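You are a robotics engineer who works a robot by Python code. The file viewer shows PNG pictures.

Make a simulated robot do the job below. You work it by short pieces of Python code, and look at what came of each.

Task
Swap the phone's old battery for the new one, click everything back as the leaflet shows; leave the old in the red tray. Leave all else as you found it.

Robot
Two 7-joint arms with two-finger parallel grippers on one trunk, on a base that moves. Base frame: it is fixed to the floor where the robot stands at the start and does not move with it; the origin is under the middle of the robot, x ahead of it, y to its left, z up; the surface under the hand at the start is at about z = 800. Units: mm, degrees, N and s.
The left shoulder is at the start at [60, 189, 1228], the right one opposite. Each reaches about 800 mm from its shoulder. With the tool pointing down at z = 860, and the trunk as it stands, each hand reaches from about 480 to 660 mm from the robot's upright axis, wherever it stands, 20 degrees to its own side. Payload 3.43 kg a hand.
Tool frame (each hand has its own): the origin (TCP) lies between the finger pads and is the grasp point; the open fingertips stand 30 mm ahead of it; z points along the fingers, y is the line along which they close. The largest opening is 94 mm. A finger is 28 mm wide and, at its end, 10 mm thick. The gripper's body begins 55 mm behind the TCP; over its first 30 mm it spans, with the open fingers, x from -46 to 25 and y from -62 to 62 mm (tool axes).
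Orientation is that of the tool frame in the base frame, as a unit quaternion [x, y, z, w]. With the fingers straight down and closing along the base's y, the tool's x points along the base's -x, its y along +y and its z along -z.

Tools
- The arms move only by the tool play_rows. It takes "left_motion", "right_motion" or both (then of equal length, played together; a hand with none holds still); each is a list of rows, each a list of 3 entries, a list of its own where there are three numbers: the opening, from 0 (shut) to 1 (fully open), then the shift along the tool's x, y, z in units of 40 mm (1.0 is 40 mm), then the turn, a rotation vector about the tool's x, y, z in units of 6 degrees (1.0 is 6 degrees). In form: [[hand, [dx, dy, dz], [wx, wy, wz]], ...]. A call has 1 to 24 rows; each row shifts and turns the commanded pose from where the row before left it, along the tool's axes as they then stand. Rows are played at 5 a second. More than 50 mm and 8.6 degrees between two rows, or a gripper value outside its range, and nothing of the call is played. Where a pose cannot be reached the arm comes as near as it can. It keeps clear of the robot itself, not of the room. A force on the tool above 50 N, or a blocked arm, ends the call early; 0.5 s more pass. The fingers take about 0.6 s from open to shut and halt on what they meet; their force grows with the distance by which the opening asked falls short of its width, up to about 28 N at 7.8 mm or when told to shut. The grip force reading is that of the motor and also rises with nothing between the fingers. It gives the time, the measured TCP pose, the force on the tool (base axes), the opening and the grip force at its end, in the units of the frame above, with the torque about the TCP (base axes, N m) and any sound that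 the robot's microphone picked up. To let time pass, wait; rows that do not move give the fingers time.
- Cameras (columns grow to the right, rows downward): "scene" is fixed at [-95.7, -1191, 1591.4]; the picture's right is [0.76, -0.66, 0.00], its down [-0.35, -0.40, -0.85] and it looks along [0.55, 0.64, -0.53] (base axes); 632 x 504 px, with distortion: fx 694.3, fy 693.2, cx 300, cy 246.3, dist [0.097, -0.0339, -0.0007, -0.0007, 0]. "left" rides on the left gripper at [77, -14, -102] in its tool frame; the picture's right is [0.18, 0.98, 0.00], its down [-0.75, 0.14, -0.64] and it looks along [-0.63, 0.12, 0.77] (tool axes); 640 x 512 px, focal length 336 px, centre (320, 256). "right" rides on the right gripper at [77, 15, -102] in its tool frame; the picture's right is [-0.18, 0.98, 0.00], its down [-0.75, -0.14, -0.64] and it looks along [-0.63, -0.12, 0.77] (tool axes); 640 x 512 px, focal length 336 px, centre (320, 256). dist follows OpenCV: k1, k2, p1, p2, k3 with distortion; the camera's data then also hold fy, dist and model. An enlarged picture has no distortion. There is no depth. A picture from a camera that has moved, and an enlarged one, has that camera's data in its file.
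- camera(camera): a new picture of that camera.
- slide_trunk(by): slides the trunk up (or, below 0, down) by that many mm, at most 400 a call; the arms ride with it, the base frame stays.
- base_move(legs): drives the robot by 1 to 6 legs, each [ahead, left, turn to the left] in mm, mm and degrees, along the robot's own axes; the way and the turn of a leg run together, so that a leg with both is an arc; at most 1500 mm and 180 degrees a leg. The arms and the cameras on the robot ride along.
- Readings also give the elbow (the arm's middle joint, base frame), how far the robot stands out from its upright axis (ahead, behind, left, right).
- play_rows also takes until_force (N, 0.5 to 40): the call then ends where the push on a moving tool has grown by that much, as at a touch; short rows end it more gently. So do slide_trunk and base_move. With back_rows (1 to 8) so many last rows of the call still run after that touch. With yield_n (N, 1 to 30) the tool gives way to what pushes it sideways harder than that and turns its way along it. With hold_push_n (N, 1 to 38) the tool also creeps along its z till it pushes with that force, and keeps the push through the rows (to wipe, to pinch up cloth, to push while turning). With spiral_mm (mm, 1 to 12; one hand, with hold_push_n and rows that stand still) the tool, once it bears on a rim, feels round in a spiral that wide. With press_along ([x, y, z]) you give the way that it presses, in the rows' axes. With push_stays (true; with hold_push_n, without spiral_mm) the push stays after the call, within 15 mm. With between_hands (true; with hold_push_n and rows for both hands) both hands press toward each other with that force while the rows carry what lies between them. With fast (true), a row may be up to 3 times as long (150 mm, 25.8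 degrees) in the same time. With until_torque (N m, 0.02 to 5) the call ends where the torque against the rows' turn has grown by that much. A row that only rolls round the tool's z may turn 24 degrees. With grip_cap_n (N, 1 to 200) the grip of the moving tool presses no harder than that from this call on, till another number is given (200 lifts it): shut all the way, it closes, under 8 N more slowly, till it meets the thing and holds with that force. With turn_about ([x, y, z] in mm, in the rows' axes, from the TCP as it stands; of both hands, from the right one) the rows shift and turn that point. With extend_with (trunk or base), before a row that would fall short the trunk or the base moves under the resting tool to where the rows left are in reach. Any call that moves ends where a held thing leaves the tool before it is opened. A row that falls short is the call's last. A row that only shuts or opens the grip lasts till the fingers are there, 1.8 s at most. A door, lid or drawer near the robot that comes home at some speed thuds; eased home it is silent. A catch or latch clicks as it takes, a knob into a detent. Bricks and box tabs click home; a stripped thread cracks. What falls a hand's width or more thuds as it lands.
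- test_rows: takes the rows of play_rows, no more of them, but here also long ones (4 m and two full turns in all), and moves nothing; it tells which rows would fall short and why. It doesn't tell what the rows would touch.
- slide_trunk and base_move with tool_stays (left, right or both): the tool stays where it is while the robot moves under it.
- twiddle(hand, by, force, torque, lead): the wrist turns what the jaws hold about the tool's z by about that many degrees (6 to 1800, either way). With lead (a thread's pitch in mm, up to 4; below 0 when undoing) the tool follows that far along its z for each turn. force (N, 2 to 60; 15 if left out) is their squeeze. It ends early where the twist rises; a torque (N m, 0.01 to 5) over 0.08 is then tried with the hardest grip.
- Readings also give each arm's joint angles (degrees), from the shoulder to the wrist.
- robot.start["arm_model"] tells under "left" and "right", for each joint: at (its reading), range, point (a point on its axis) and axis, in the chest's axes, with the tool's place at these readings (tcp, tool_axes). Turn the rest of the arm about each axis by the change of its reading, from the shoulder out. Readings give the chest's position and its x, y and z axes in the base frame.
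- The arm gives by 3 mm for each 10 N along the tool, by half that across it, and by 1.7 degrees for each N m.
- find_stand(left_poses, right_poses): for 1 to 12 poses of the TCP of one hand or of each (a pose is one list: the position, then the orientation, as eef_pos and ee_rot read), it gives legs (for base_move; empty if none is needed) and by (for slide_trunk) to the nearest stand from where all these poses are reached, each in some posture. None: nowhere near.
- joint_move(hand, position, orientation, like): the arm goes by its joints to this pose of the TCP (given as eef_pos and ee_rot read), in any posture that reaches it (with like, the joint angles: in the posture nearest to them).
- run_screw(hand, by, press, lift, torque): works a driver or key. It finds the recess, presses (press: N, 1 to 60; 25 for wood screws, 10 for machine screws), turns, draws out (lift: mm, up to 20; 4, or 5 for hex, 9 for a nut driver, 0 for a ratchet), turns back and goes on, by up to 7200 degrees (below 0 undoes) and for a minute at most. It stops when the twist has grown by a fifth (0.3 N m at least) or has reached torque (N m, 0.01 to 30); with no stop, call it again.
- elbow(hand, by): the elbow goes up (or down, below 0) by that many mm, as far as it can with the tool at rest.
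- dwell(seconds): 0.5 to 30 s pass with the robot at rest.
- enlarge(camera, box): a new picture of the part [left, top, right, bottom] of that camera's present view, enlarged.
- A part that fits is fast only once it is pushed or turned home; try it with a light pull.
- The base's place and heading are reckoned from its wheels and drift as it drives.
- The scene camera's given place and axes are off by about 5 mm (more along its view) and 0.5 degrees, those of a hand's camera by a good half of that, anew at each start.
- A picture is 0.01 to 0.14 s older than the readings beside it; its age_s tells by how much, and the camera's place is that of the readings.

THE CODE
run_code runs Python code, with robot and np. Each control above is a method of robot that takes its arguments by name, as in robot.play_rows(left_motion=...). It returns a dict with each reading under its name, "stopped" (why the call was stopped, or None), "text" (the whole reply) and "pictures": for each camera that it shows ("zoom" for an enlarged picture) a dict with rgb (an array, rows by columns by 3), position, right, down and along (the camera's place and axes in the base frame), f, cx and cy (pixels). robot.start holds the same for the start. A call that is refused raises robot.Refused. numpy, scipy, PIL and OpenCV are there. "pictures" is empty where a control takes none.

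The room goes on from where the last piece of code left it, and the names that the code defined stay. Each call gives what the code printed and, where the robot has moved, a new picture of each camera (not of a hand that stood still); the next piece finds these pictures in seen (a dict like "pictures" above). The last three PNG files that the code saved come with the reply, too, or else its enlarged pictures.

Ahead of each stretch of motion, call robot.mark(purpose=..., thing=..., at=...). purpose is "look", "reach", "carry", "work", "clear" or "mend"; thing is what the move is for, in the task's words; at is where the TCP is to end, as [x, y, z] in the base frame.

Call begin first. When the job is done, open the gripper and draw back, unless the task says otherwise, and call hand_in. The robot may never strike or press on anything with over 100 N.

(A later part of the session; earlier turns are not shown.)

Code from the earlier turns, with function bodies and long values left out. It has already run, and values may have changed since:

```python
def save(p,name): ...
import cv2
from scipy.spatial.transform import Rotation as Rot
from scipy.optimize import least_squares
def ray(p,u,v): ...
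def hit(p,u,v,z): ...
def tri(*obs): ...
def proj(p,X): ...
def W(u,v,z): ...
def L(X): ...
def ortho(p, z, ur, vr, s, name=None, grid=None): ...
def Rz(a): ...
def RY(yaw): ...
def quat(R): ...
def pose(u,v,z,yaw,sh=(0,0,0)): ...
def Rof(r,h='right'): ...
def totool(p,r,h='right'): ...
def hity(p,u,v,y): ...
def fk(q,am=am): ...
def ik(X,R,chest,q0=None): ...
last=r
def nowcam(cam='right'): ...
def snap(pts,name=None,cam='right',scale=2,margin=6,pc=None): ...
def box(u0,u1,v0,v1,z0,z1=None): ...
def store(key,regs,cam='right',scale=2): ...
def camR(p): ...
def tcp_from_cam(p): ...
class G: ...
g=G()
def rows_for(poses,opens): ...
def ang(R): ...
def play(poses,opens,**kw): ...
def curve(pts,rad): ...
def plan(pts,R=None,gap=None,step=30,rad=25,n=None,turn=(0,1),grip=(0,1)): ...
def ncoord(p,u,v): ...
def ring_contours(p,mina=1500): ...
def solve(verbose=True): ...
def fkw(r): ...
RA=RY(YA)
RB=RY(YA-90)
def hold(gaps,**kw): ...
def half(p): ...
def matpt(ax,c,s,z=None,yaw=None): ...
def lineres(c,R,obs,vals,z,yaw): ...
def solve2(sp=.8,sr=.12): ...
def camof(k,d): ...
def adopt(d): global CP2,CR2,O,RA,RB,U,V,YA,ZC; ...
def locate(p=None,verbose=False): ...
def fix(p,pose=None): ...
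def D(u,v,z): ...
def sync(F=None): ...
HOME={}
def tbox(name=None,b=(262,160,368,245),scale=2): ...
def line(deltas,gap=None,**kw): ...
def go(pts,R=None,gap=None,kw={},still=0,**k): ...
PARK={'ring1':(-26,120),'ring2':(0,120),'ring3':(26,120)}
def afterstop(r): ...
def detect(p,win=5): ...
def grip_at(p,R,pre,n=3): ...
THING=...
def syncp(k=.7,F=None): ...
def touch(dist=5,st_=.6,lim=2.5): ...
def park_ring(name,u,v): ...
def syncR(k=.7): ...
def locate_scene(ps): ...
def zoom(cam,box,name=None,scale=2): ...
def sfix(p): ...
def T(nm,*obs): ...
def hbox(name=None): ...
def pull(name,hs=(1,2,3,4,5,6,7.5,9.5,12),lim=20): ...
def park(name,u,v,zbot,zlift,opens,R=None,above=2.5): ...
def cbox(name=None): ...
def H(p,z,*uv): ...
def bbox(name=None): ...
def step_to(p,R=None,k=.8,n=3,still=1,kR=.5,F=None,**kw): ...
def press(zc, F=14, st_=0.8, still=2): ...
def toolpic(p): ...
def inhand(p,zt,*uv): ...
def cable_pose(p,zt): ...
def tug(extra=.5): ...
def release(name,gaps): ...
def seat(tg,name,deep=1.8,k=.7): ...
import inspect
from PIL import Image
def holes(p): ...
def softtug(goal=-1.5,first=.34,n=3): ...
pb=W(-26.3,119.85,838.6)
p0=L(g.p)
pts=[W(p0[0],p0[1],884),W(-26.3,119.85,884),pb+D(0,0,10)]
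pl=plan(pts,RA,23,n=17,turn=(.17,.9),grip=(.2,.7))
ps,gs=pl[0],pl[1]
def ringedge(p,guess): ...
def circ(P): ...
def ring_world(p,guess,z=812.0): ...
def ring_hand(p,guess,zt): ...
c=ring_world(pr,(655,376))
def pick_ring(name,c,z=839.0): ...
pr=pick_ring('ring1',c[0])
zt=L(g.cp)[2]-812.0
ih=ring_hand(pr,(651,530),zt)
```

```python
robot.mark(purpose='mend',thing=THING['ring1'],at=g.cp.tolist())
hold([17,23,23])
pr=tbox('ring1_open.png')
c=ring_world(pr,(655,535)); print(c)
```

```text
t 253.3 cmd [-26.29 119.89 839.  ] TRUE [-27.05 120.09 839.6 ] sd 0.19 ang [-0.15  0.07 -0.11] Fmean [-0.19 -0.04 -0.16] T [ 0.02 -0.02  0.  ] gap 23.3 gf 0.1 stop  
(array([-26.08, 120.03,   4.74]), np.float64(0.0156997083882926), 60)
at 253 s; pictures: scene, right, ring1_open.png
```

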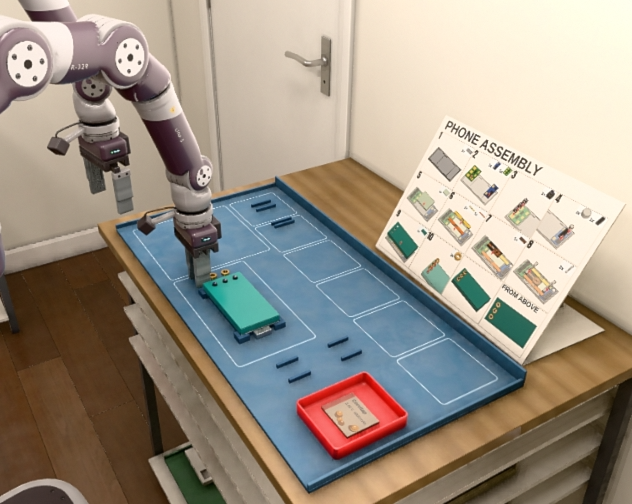

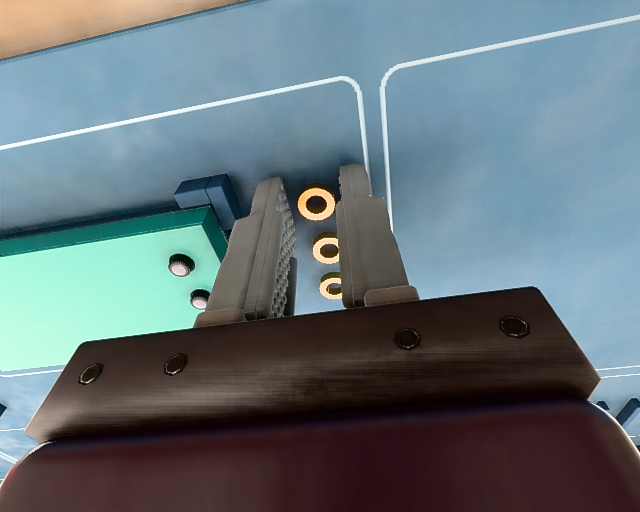

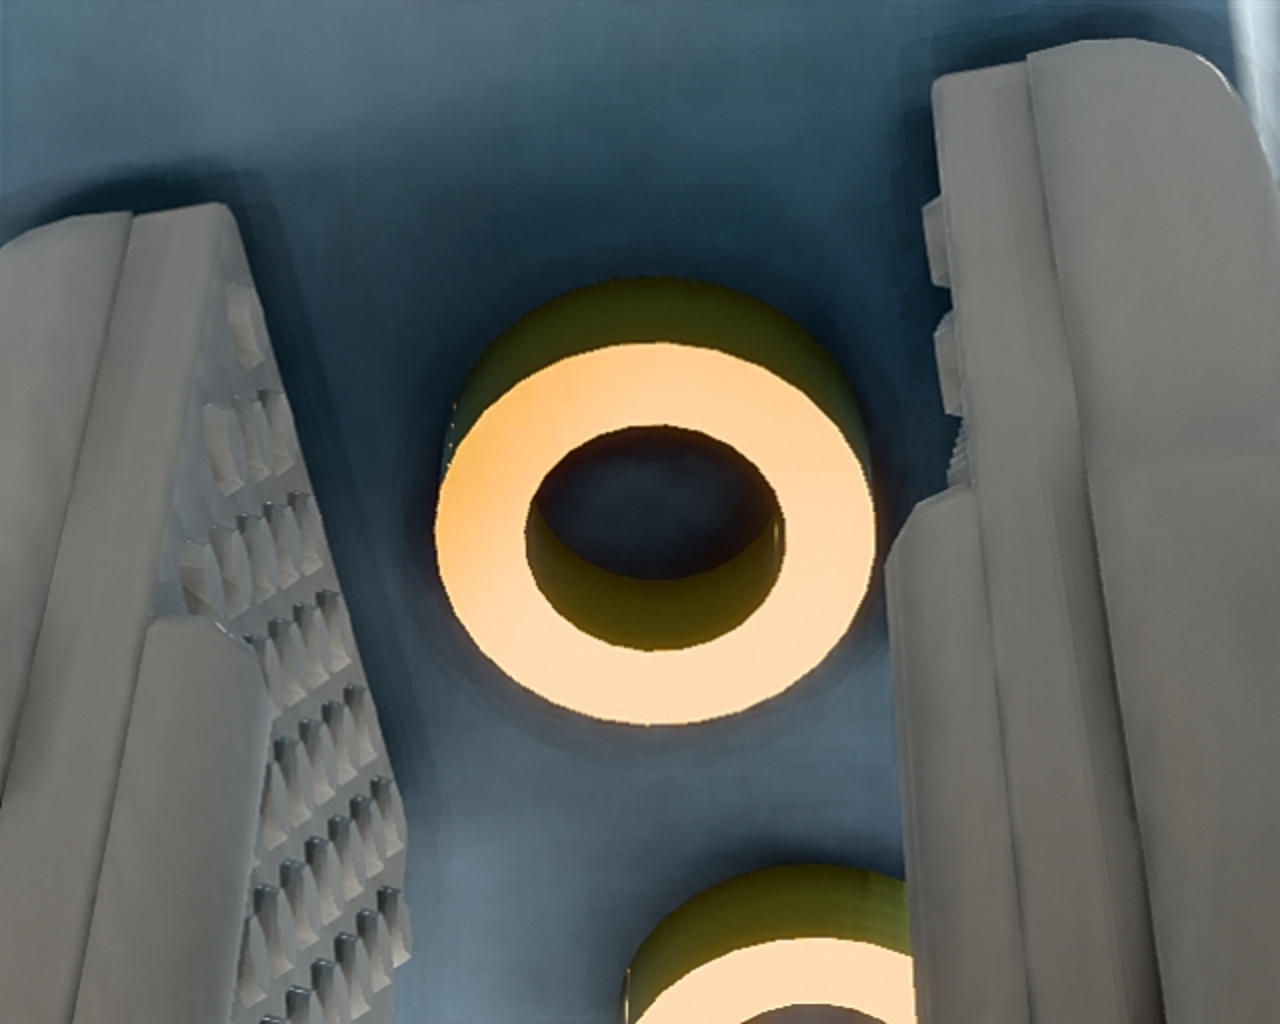

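```python
pb=W(-26.2,120.03,838.4)
robot.mark(purpose='mend',thing=THING['ring1'],at=pb.tolist())
d=(pb-g.cp)*np.array([.6,.6,.85])
r=play([(g.p+d*f,g.R) for f in (.5,1,1,1)],[19/94]*4)
e=L(g.cp)-L(pb); print(e)
if abs(e[1])<.5 and e[2]<.35:
    r=play([(g.p,g.R)]*3,[0,0,0],grip_cap_n=7)
    pr=tbox('ring1_inhand.png')
    zt=L(g.cp)[2]-812.0
    ih=ring_hand(pr,(651,535),zt); print(zt,ih)
```

```text
t 254.5 cmd [-25.78 119.86 837.98] TRUE [-26.12 120.79 837.93] sd 0.21 ang [-0.14  0.14 -0.08] Fmean [-0.73 -0.03  0.98] T [-0.01 -0.01  0.03] gap 19.5 gf 0.0 stop  
[ 0.08  0.76 -0.47]
at 255 s; pictures: scene, right
```

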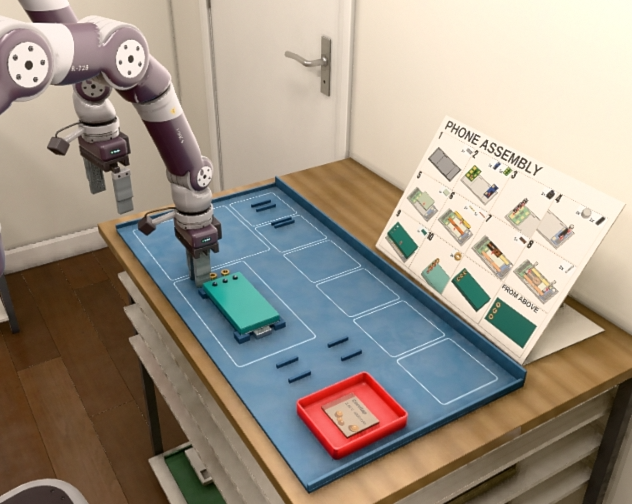

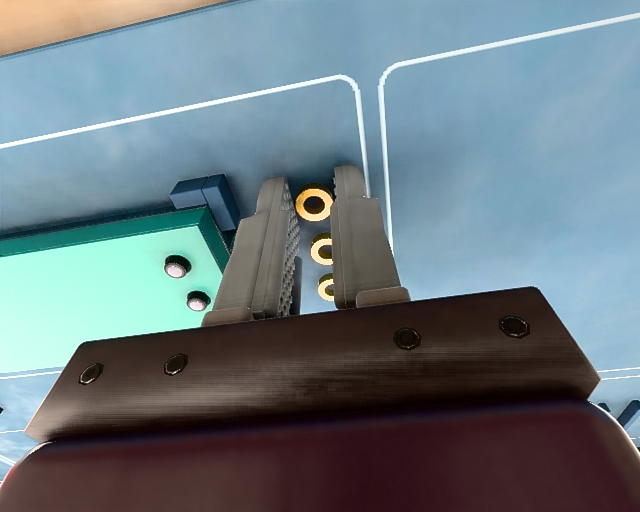

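```python
d=D(0,-.5,.75)
r=play([(g.p+d*f,g.R) for f in (.6,1,1,1,1)],[19/94,19/94,0,0,0],grip_cap_n=7)
pr=tbox('ring1_inhand.png')
zt=L(g.cp)[2]-812.0
ih=ring_hand(pr,(651,545),zt); print(zt,ih)
```

```text
t 256.0 cmd [-25.78 119.36 838.73] TRUE [-25.75 120.32 838.07] sd 0.19 ang [-0.14 -0.08  0.33] Fmean [ 0.07 -0.25 -0.09] T [-0.02 -0.01 -0.03] gap 15.4 gf 5.8 stop  
26.06694265213673 (array([ 0.04, -0.06,  4.78]), np.float64(0.015495212983956286), 53)
at 256 s; pictures: scene, right, ring1_inhand.png
```

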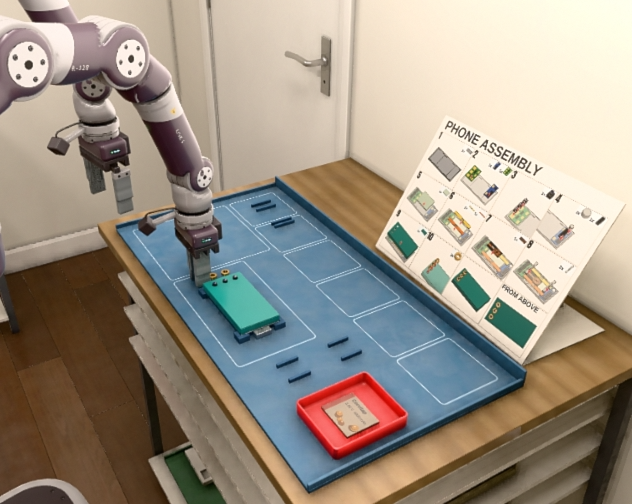

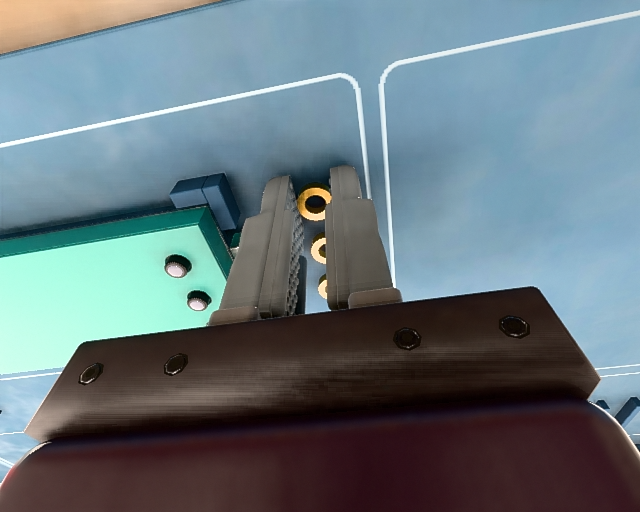

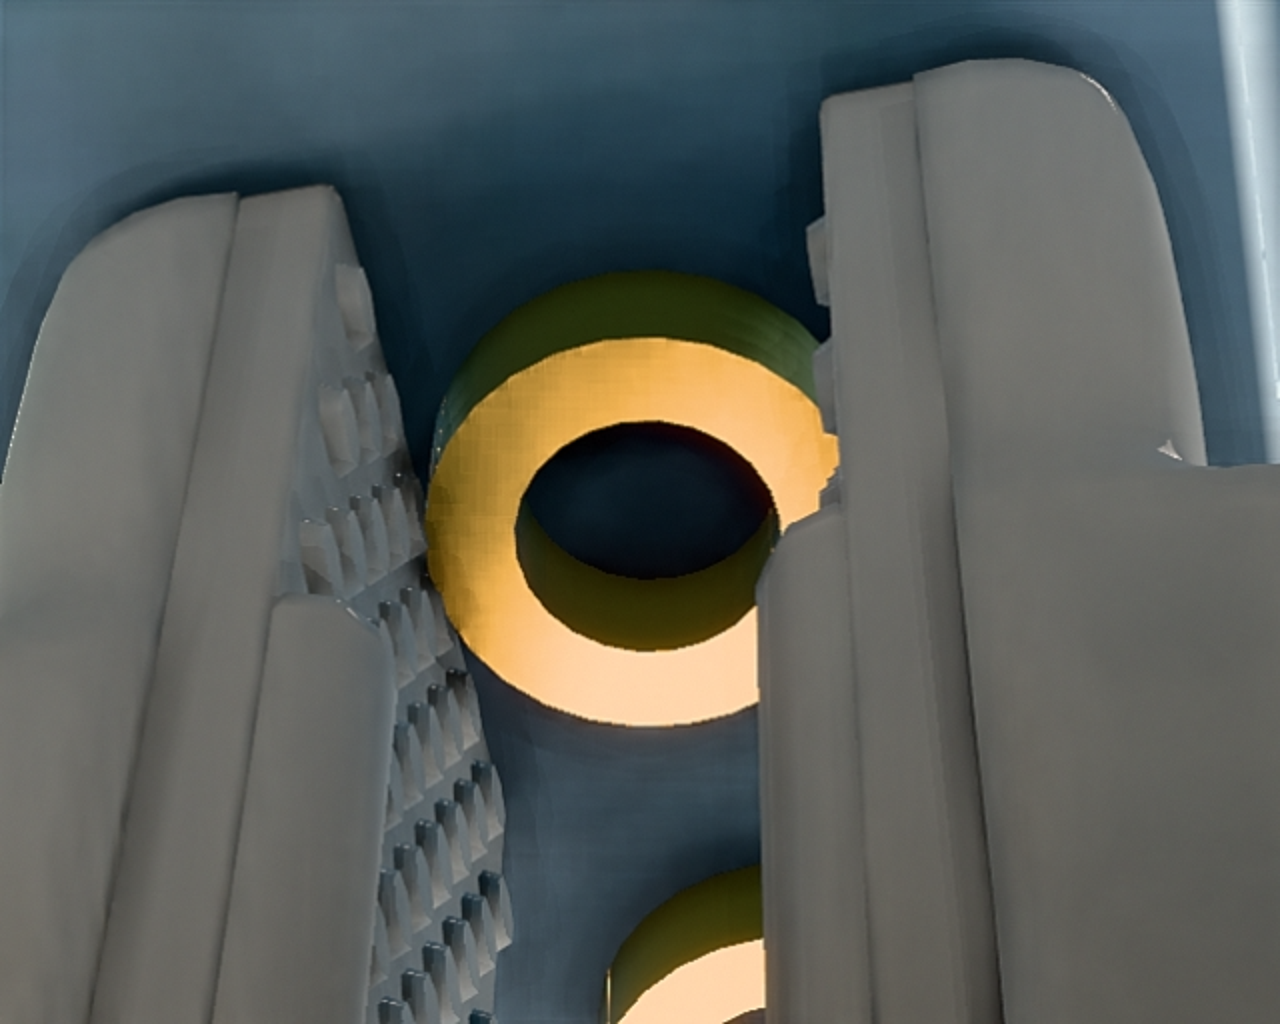

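```python
def carry_ring(name,su,ih,zt,sv=61.87):
    tg=W(su+ih[0],sv-ih[1],837.96+zt)
    robot.mark(purpose='carry',thing=THING[name],at=tg.tolist())
    syncp(.3,g.F)
    p0=L(g.p); lt=L(tg)
    go([W(p0[0],p0[1],882),W(lt[0],lt[1],882),tg+D(0,0,9)],RA,still=1,kw=dict(grip_cap_n=200))
    step_to(tg+D(0,0,5.8),RA,k=.55,kR=.4)
    return tg
tg=carry_ring('ring1',-20.9,ih[0],zt)
pr=tbox('ring1_over.png')
print(ring_hand(pr,(651,540),zt))
```

```text
t 257.4 cmd [-20.86  61.93 873.03] TRUE [-21.07  63.09 873.72] sd 0.04 ang [-0.11  0.18  0.15] F [-0.59 -0.1  -0.4 ] T [ 0.02 -0.03  0.02] gap 15.1 gf 27.8 stop  
t 258.3 cmd [-20.86  61.93 869.83] TRUE [-21.22  61.91 870.23] sd 0.04 ang [-0.13  0.15  0.1 ] F [ 0.14  0.94 -0.5 ] T [-0.01 -0.02  0.  ] gap 15.1 gf 28.1 stop  
     err [-0.36 -0.03  0.4 ]
(array([ 0.03, -0.07,  4.78]), np.float64(0.013177425267897114), 47)
at 258 s; pictures: scene, right, ring1_over.png
```

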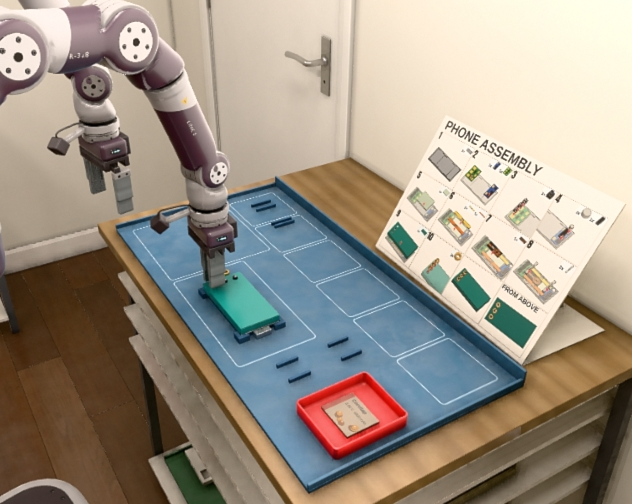

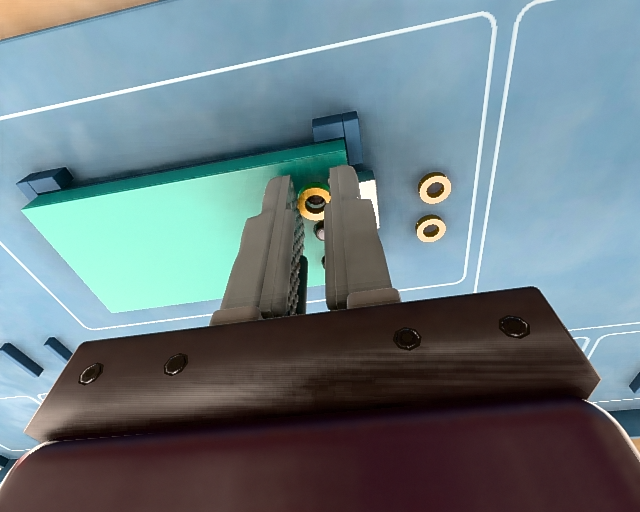

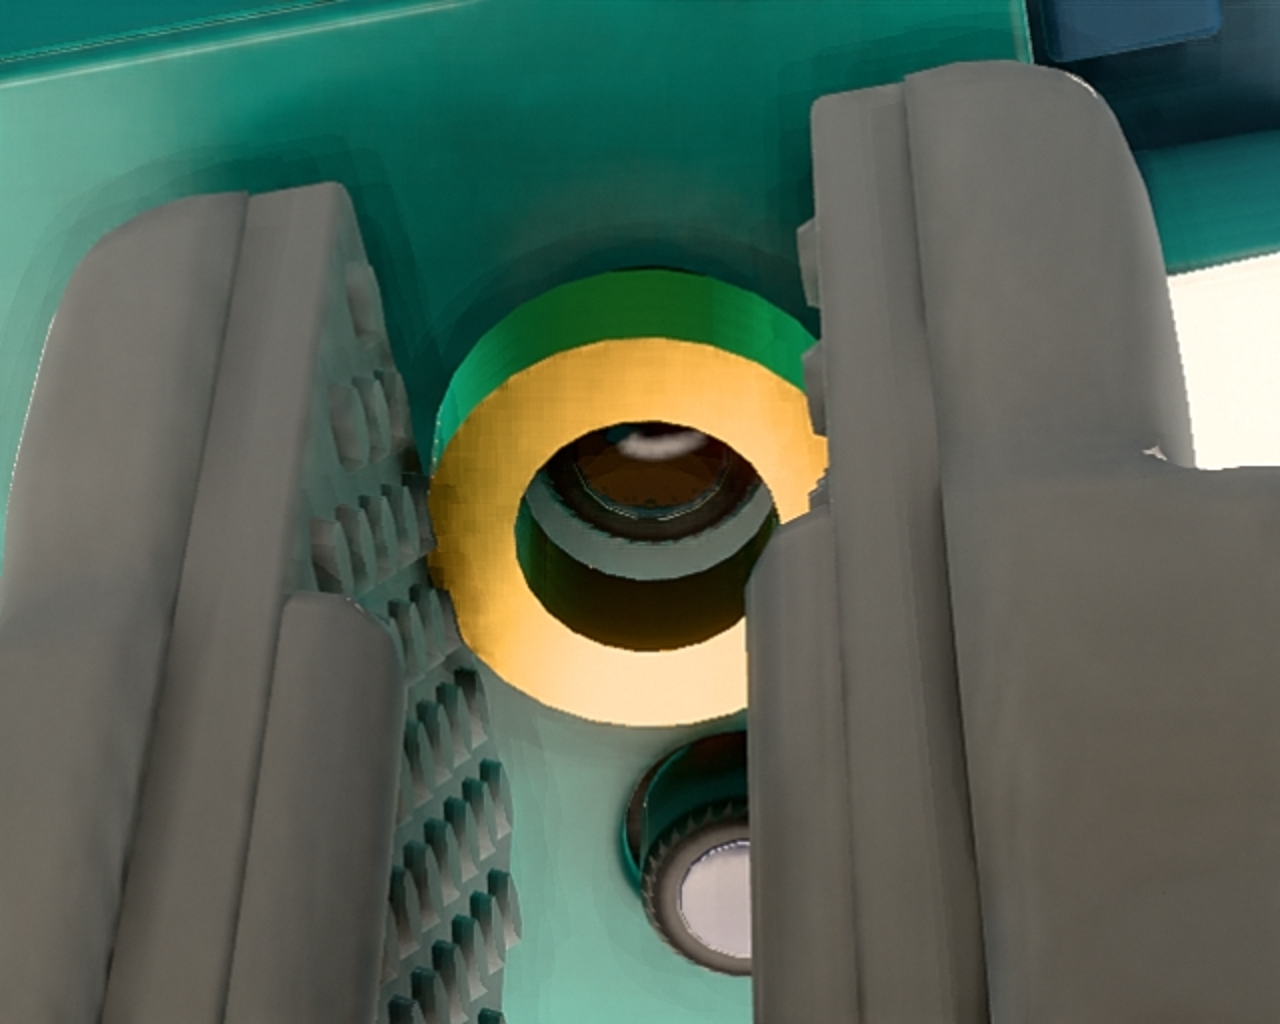

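```python
step_to(tg+D(0,0,2.2),RA,k=.5,kR=.2,n=4)
e=L(g.cp)-L(tg)
if g.F[2]<2 and e[2]<3.2:
    r,e=seat(tg,'ring1',deep=2.0,k=.4)
    print(r.get('heard'),e)
pr=tbox('ring1_seat.png')
```

```text
t 259.5 cmd [-20.86  61.93 866.23] TRUE [-20.84  61.27 867.68] sd 0.04 ang [-0.12  0.14  0.14] F [-2.02  1.67  2.2 ] T [-0.03  0.04 -0.01] gap 15.1 gf 28.1 stop  
     err [ 0.02 -0.67  1.46]
at 259 s; pictures: scene, ring1_seat.png
```

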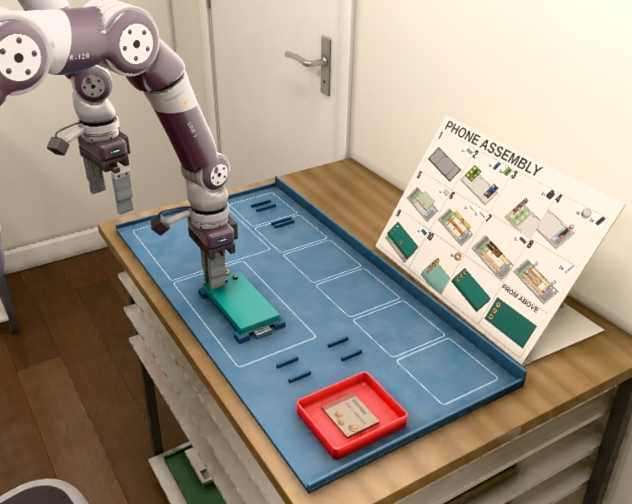

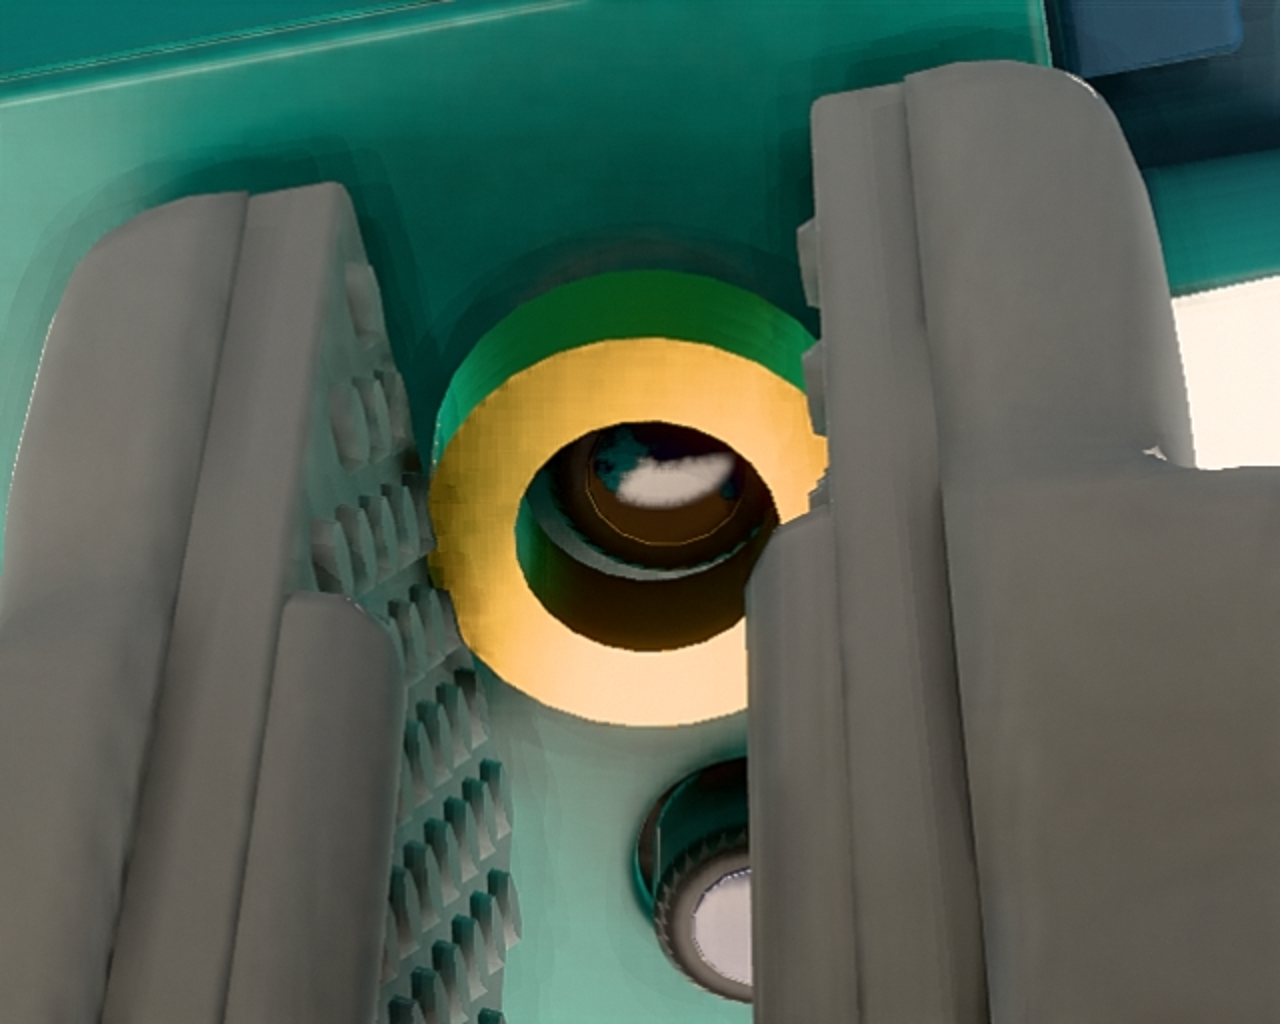

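```python
r=line([D(-.2,.4,.1),D(-.35,.75,.1),D(-.35,.75,0),D(-.35,.75,0)])
print(L(g.cp)-L(tg))
pr=tbox('ring1_seat.png')
```

```text
t 260.3 cmd [-21.21  62.68 866.23] TRUE [-20.93  61.62 867.61] sd 0.04 ang [-0.12 -0.13 -0.18] F [-0.61 -1.12  5.8 ] T [-0.01  0.01  0.01] gap 15.1 gf 27.3 stop  
[-0.07 -0.31  3.59]
at 260 s; pictures: scene, ring1_seat.png
```

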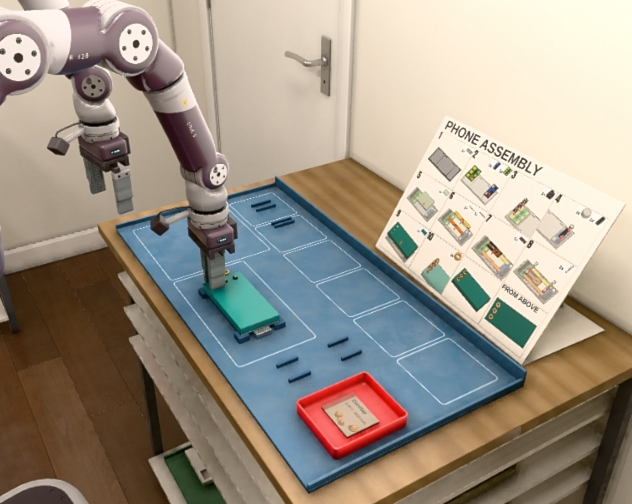

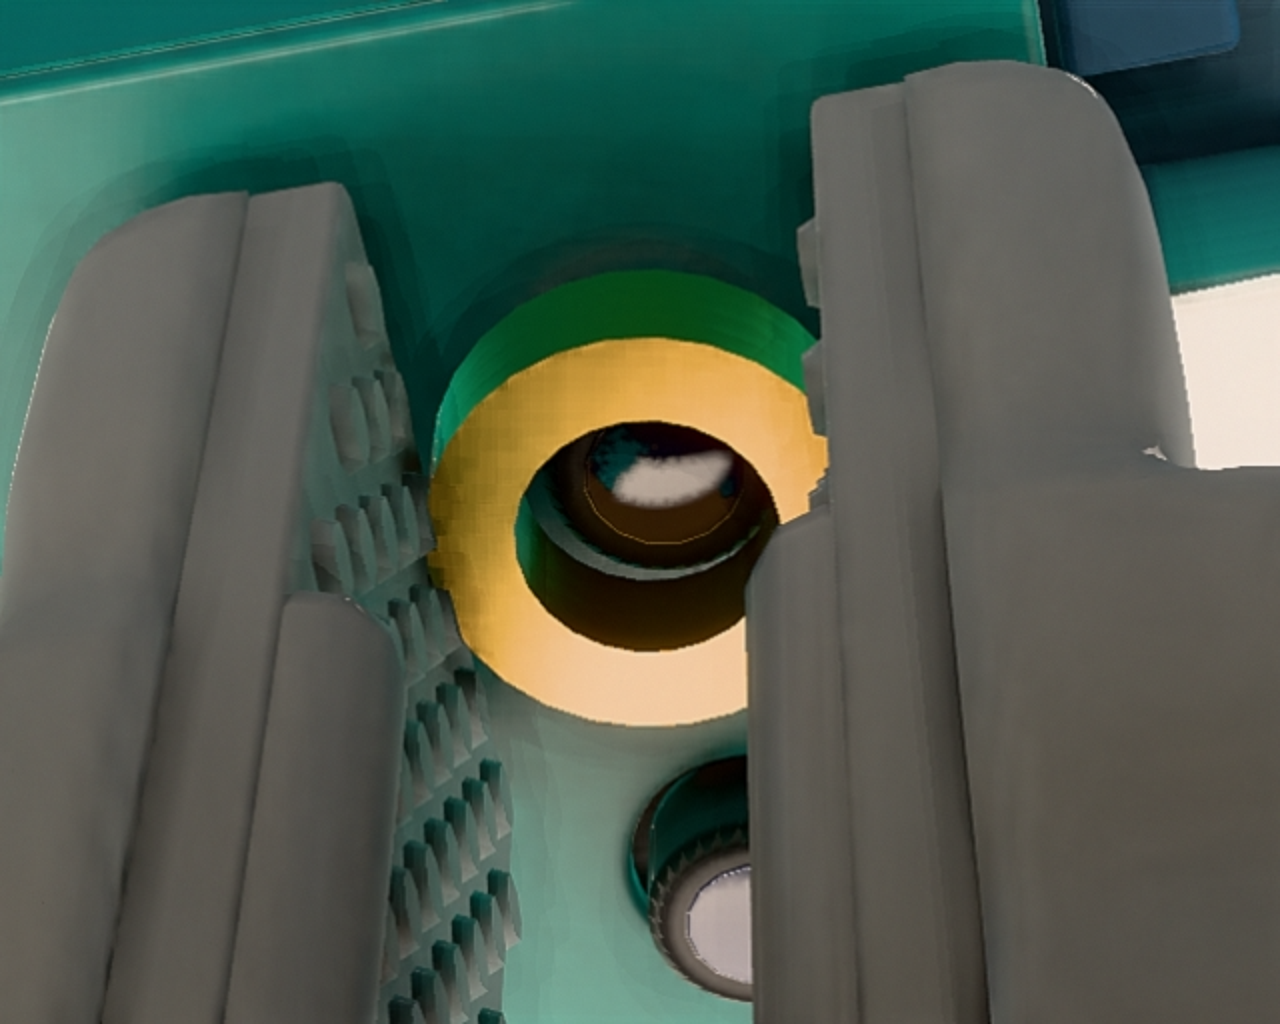

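```python
from PIL import ImageDraw
im=Image.fromarray(np.clip((pr['rgb'][380:700,480:840].astype(float)/255)**.5*255,0,255).astype(np.uint8)).resize((1080,960),Image.LANCZOS); im.save('crop.png')
for z_ in (30.3,30.9,31.5):
    print(z_, circ(inhand(pr,z_,(585,484),(597,517),(625,537),(662,544),(700,535),(727,515),(742,480),(593,450))))
print('ring bottom inner edge',inhand(pr,31.07,(650,580),(600,570),(700,572),(550,540),(745,545)), circ(inhand(pr,31.07,(650,580),(600,570),(700,572),(550,540),(745,545))))
```

```text
30.3 (array([-0.04,  0.45,  2.86]), np.float64(0.045301902474971234), 8)
30.9 (array([-0.39,  0.38,  2.88]), np.float64(0.04548245182171362), 8)
31.5 (array([-0.73,  0.31,  2.89]), np.float64(0.045662835086470954), 8)
ring bottom inner edge [[-4.75 -0.94]
 [-3.98 -2.7 ]
 [-4.74  0.97]
 [-2.36 -4.27]
 [-3.89  2.83]] (array([ 0.06, -0.02,  4.88]), np.float64(0.011413973429594826), 5)
at 260 s; pictures: crop.png
```

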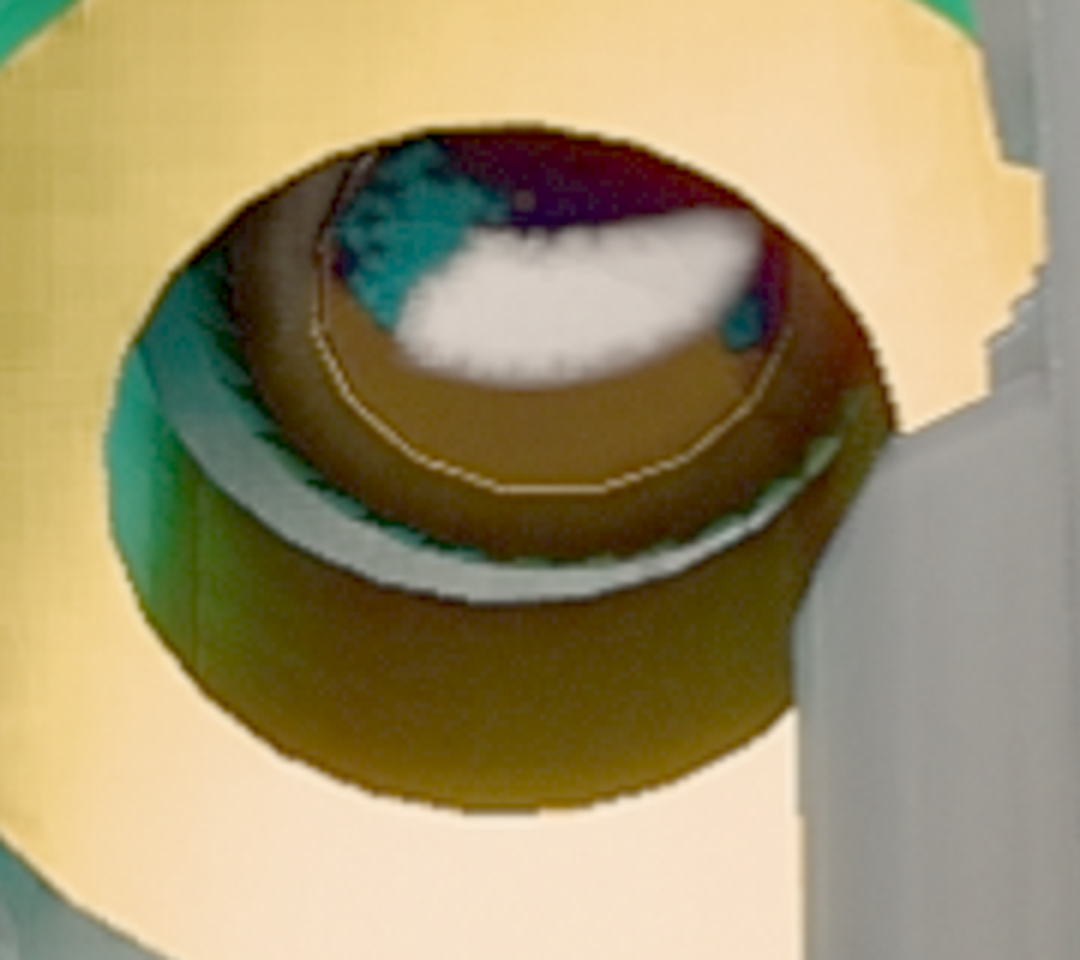

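```python
r=line([D(0,.1,.8),D(0,.3,1.3),D(0,.35,1.3),D(0,.35,.7),D(0,.35,0),D(0,.35,0),D(0,.35,0)])
print(L(g.cp)-L(tg))
pr=tbox('ring1_seat.png')
```

```text
t 261.8 cmd [-21.21  63.03 866.23] TRUE [-21.1   61.88 866.67] sd 0.04 ang [-0.1  -0.18 -0.16] Fmean [ 0.39 -0.28 -0.05] T [ 0.01 -0.02  0.01] gap 15.1 gf 28.3 stop  
[-0.24 -0.06  2.64]
at 262 s; pictures: scene, ring1_seat.png
```

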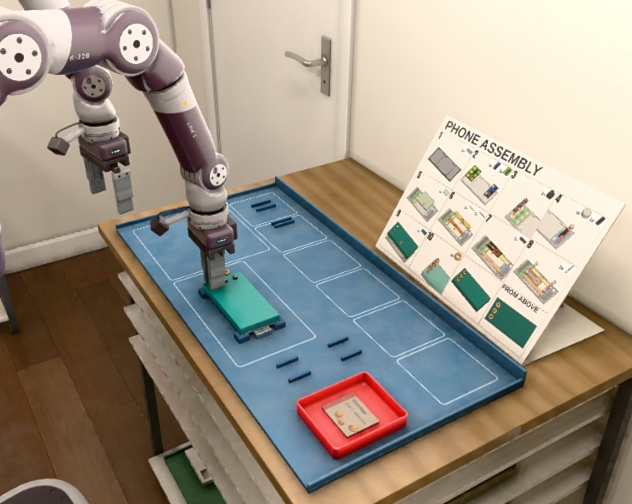

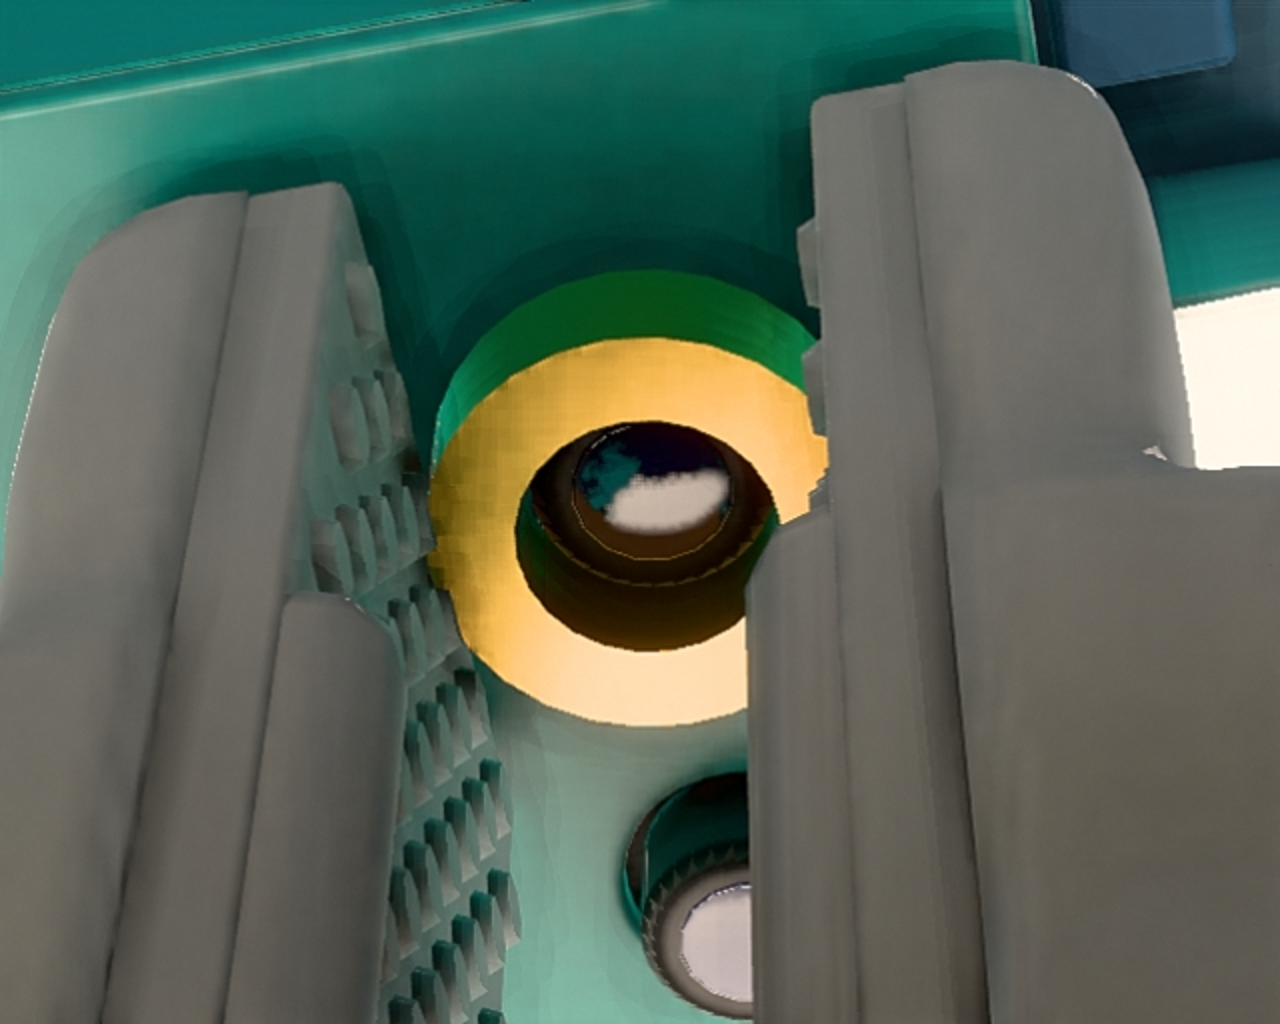

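```python
def press_ring(name,tg,deep=2.0):
    robot.mark(purpose='work',thing=THING[name],at=tg.tolist())
    h=g.cp[2]-tg[2]+deep
    r=line([D(0,0,-h*f) for f in (.3,.6,.82,1,1,1)])
    print('     err',np.round(L(g.cp)-L(tg),2),r.get('heard'))
    return r
r=press_ring('ring1',tg)
pr=tbox('ring1_seat.png')
```

```text
t 263.1 cmd [-21.21  63.03 861.58] TRUE [-20.71  61.96 863.72] sd 0.04 ang [-0.1  -0.13 -0.19] Fmean [ 0.07 -1.32  8.35] T [-0.    0.02 -0.01] gap 15.1 gf 28.3 stop  {'heard': 'snap'}
     err [ 0.15  0.03 -0.31] snap
at 263 s; pictures: scene, ring1_seat.png
```

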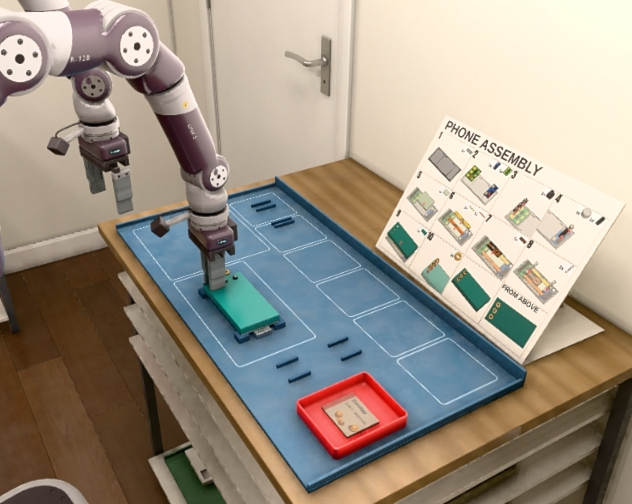

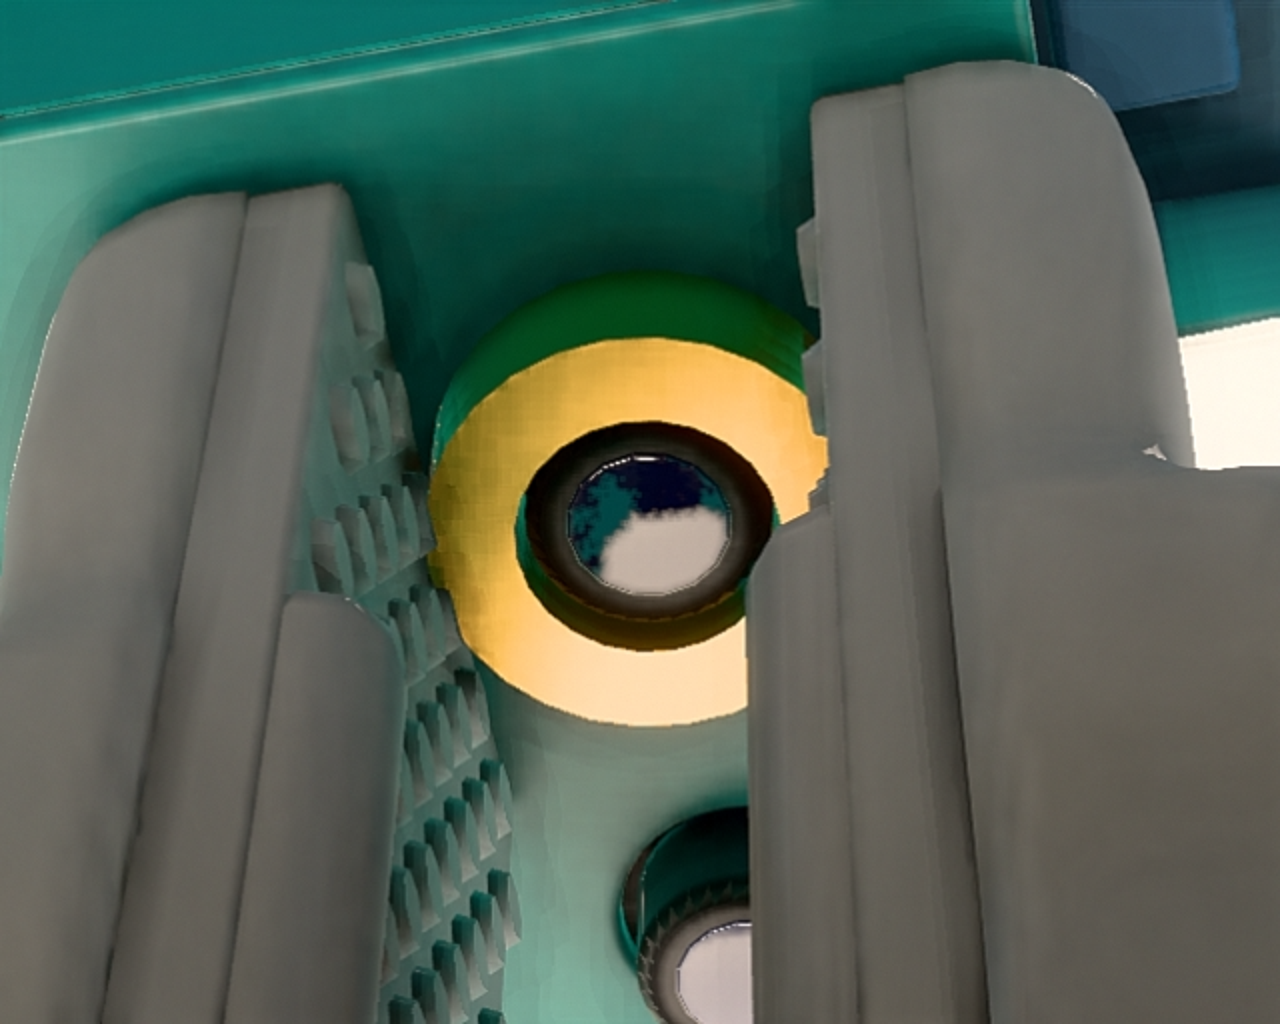

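```python
def softtug(goal=-1.2,first=.28,n=4,hmax=.55):
    z0=g.cp[2]
    for i in range(n):
        F=g.F.copy()
        h=first*F[2] if (i==0 and F[2]>2) else min(hmax,max(.25,(F[2]-goal)/3.3*.9))
        c=D(.1*F[0],.1*F[1],h)
        r=line([c*.6,c,c,c])
        if r.get('heard'): break
        if g.F[2]<-0.6: break
    print('     rose',round(g.cp[2]-z0,2),r.get('heard'))
    return (not r.get('heard')) and g.F[2]<-.55
ok=softtug(); print(ok)
```

```text
t 264.0 cmd [-21.2   62.9  863.92] TRUE [-20.8   61.93 863.76] sd 0.05 ang [-0.07 -0.26 -0.17] Fmean [ 3.3  -0.63  2.92] T [-0.02 -0.01  0.02] gap 15.1 gf 27.8 stop  
t 264.9 cmd [-20.87  62.84 864.47] TRUE [-20.75  61.91 863.78] sd 0.04 ang [-0.08 -0.2  -0.13] Fmean [2.12 0.65 3.18] T [ 0.03 -0.01 -0.01] gap 15.1 gf 28.2 stop  
t 265.8 cmd [-20.66  62.9  865.02] TRUE [-21.1   61.68 863.99] sd 0.04 ang [-0.11 -0.21 -0.13] Fmean [1.37 1.19 0.06] T [ 0.04 -0.02  0.  ] gap 15.1 gf 28.2 stop  {'heard': 'pop'}
     rose 0.27 pop
False
at 266 s; pictures: scene
```

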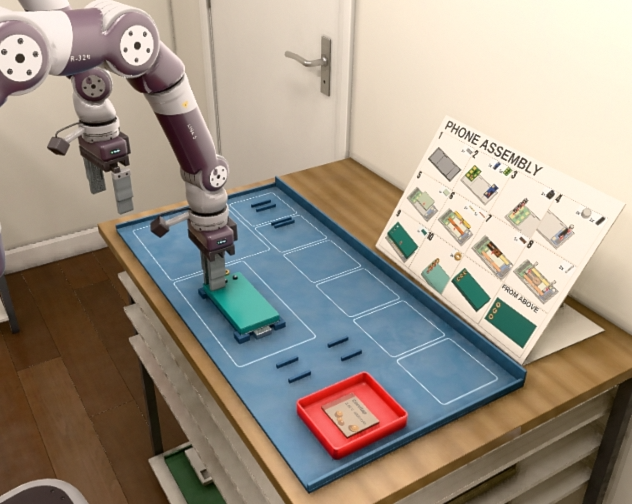

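```python
pb=W(-20.8,61.93,864.65)
robot.mark(purpose='mend',thing=THING['ring1'],at=pb.tolist())
d=D(.15,.2,.6)
r=play([(g.p+d*f,g.R) for f in (0,0,.5,1,1)],[17/94,20/94,20/94,20/94,20/94])
e=L(g.cp)-L(pb); print(e)
```

```text
t 267.2 cmd [-20.51  63.1  865.62] TRUE [-21.29  62.08 865.19] sd 0.04 ang [-0.1  -0.12 -0.08] F [-0.21  0.06  0.6 ] T [-0.   -0.04 -0.02] gap 20.0 gf 0.1 stop  
[-0.49  0.15  0.54]
at 267 s; pictures: scene, right
```

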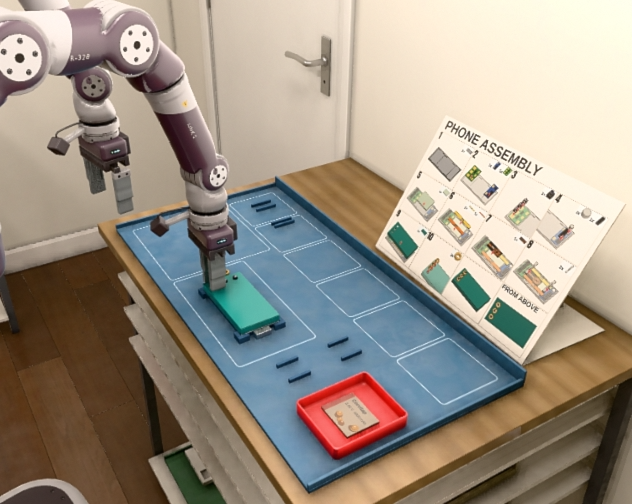

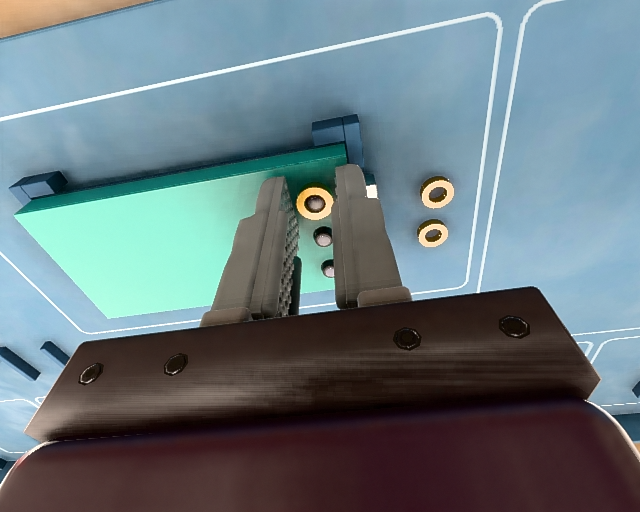

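```python
d=D(.3,-.1,-.75)
r=play([(g.p+d*f,g.R) for f in (.6,1,1,1,1)],[20/94,20/94,0,0,0],grip_cap_n=7)
pr=tbox('ring1_regrip.png')
zt=L(g.cp)[2]-837.7
ih=ring_hand(pr,(651,540),zt); print(zt,ih)
```

```text
t 268.7 cmd [-20.21  63.   864.87] TRUE [-20.87  61.74 865.22] sd 0.04 ang [-0.1  -0.04  0.03] Fmean [0.76 1.9  0.16] T [ 0.01 -0.01 -0.03] gap 15.2 gf 7.7 stop  {'heard': 'snap'}
27.515396827409063 (array([-0.2 ,  0.04,  4.77]), np.float64(0.013578204364982582), 47)
at 269 s; pictures: scene, right, ring1_regrip.png
```

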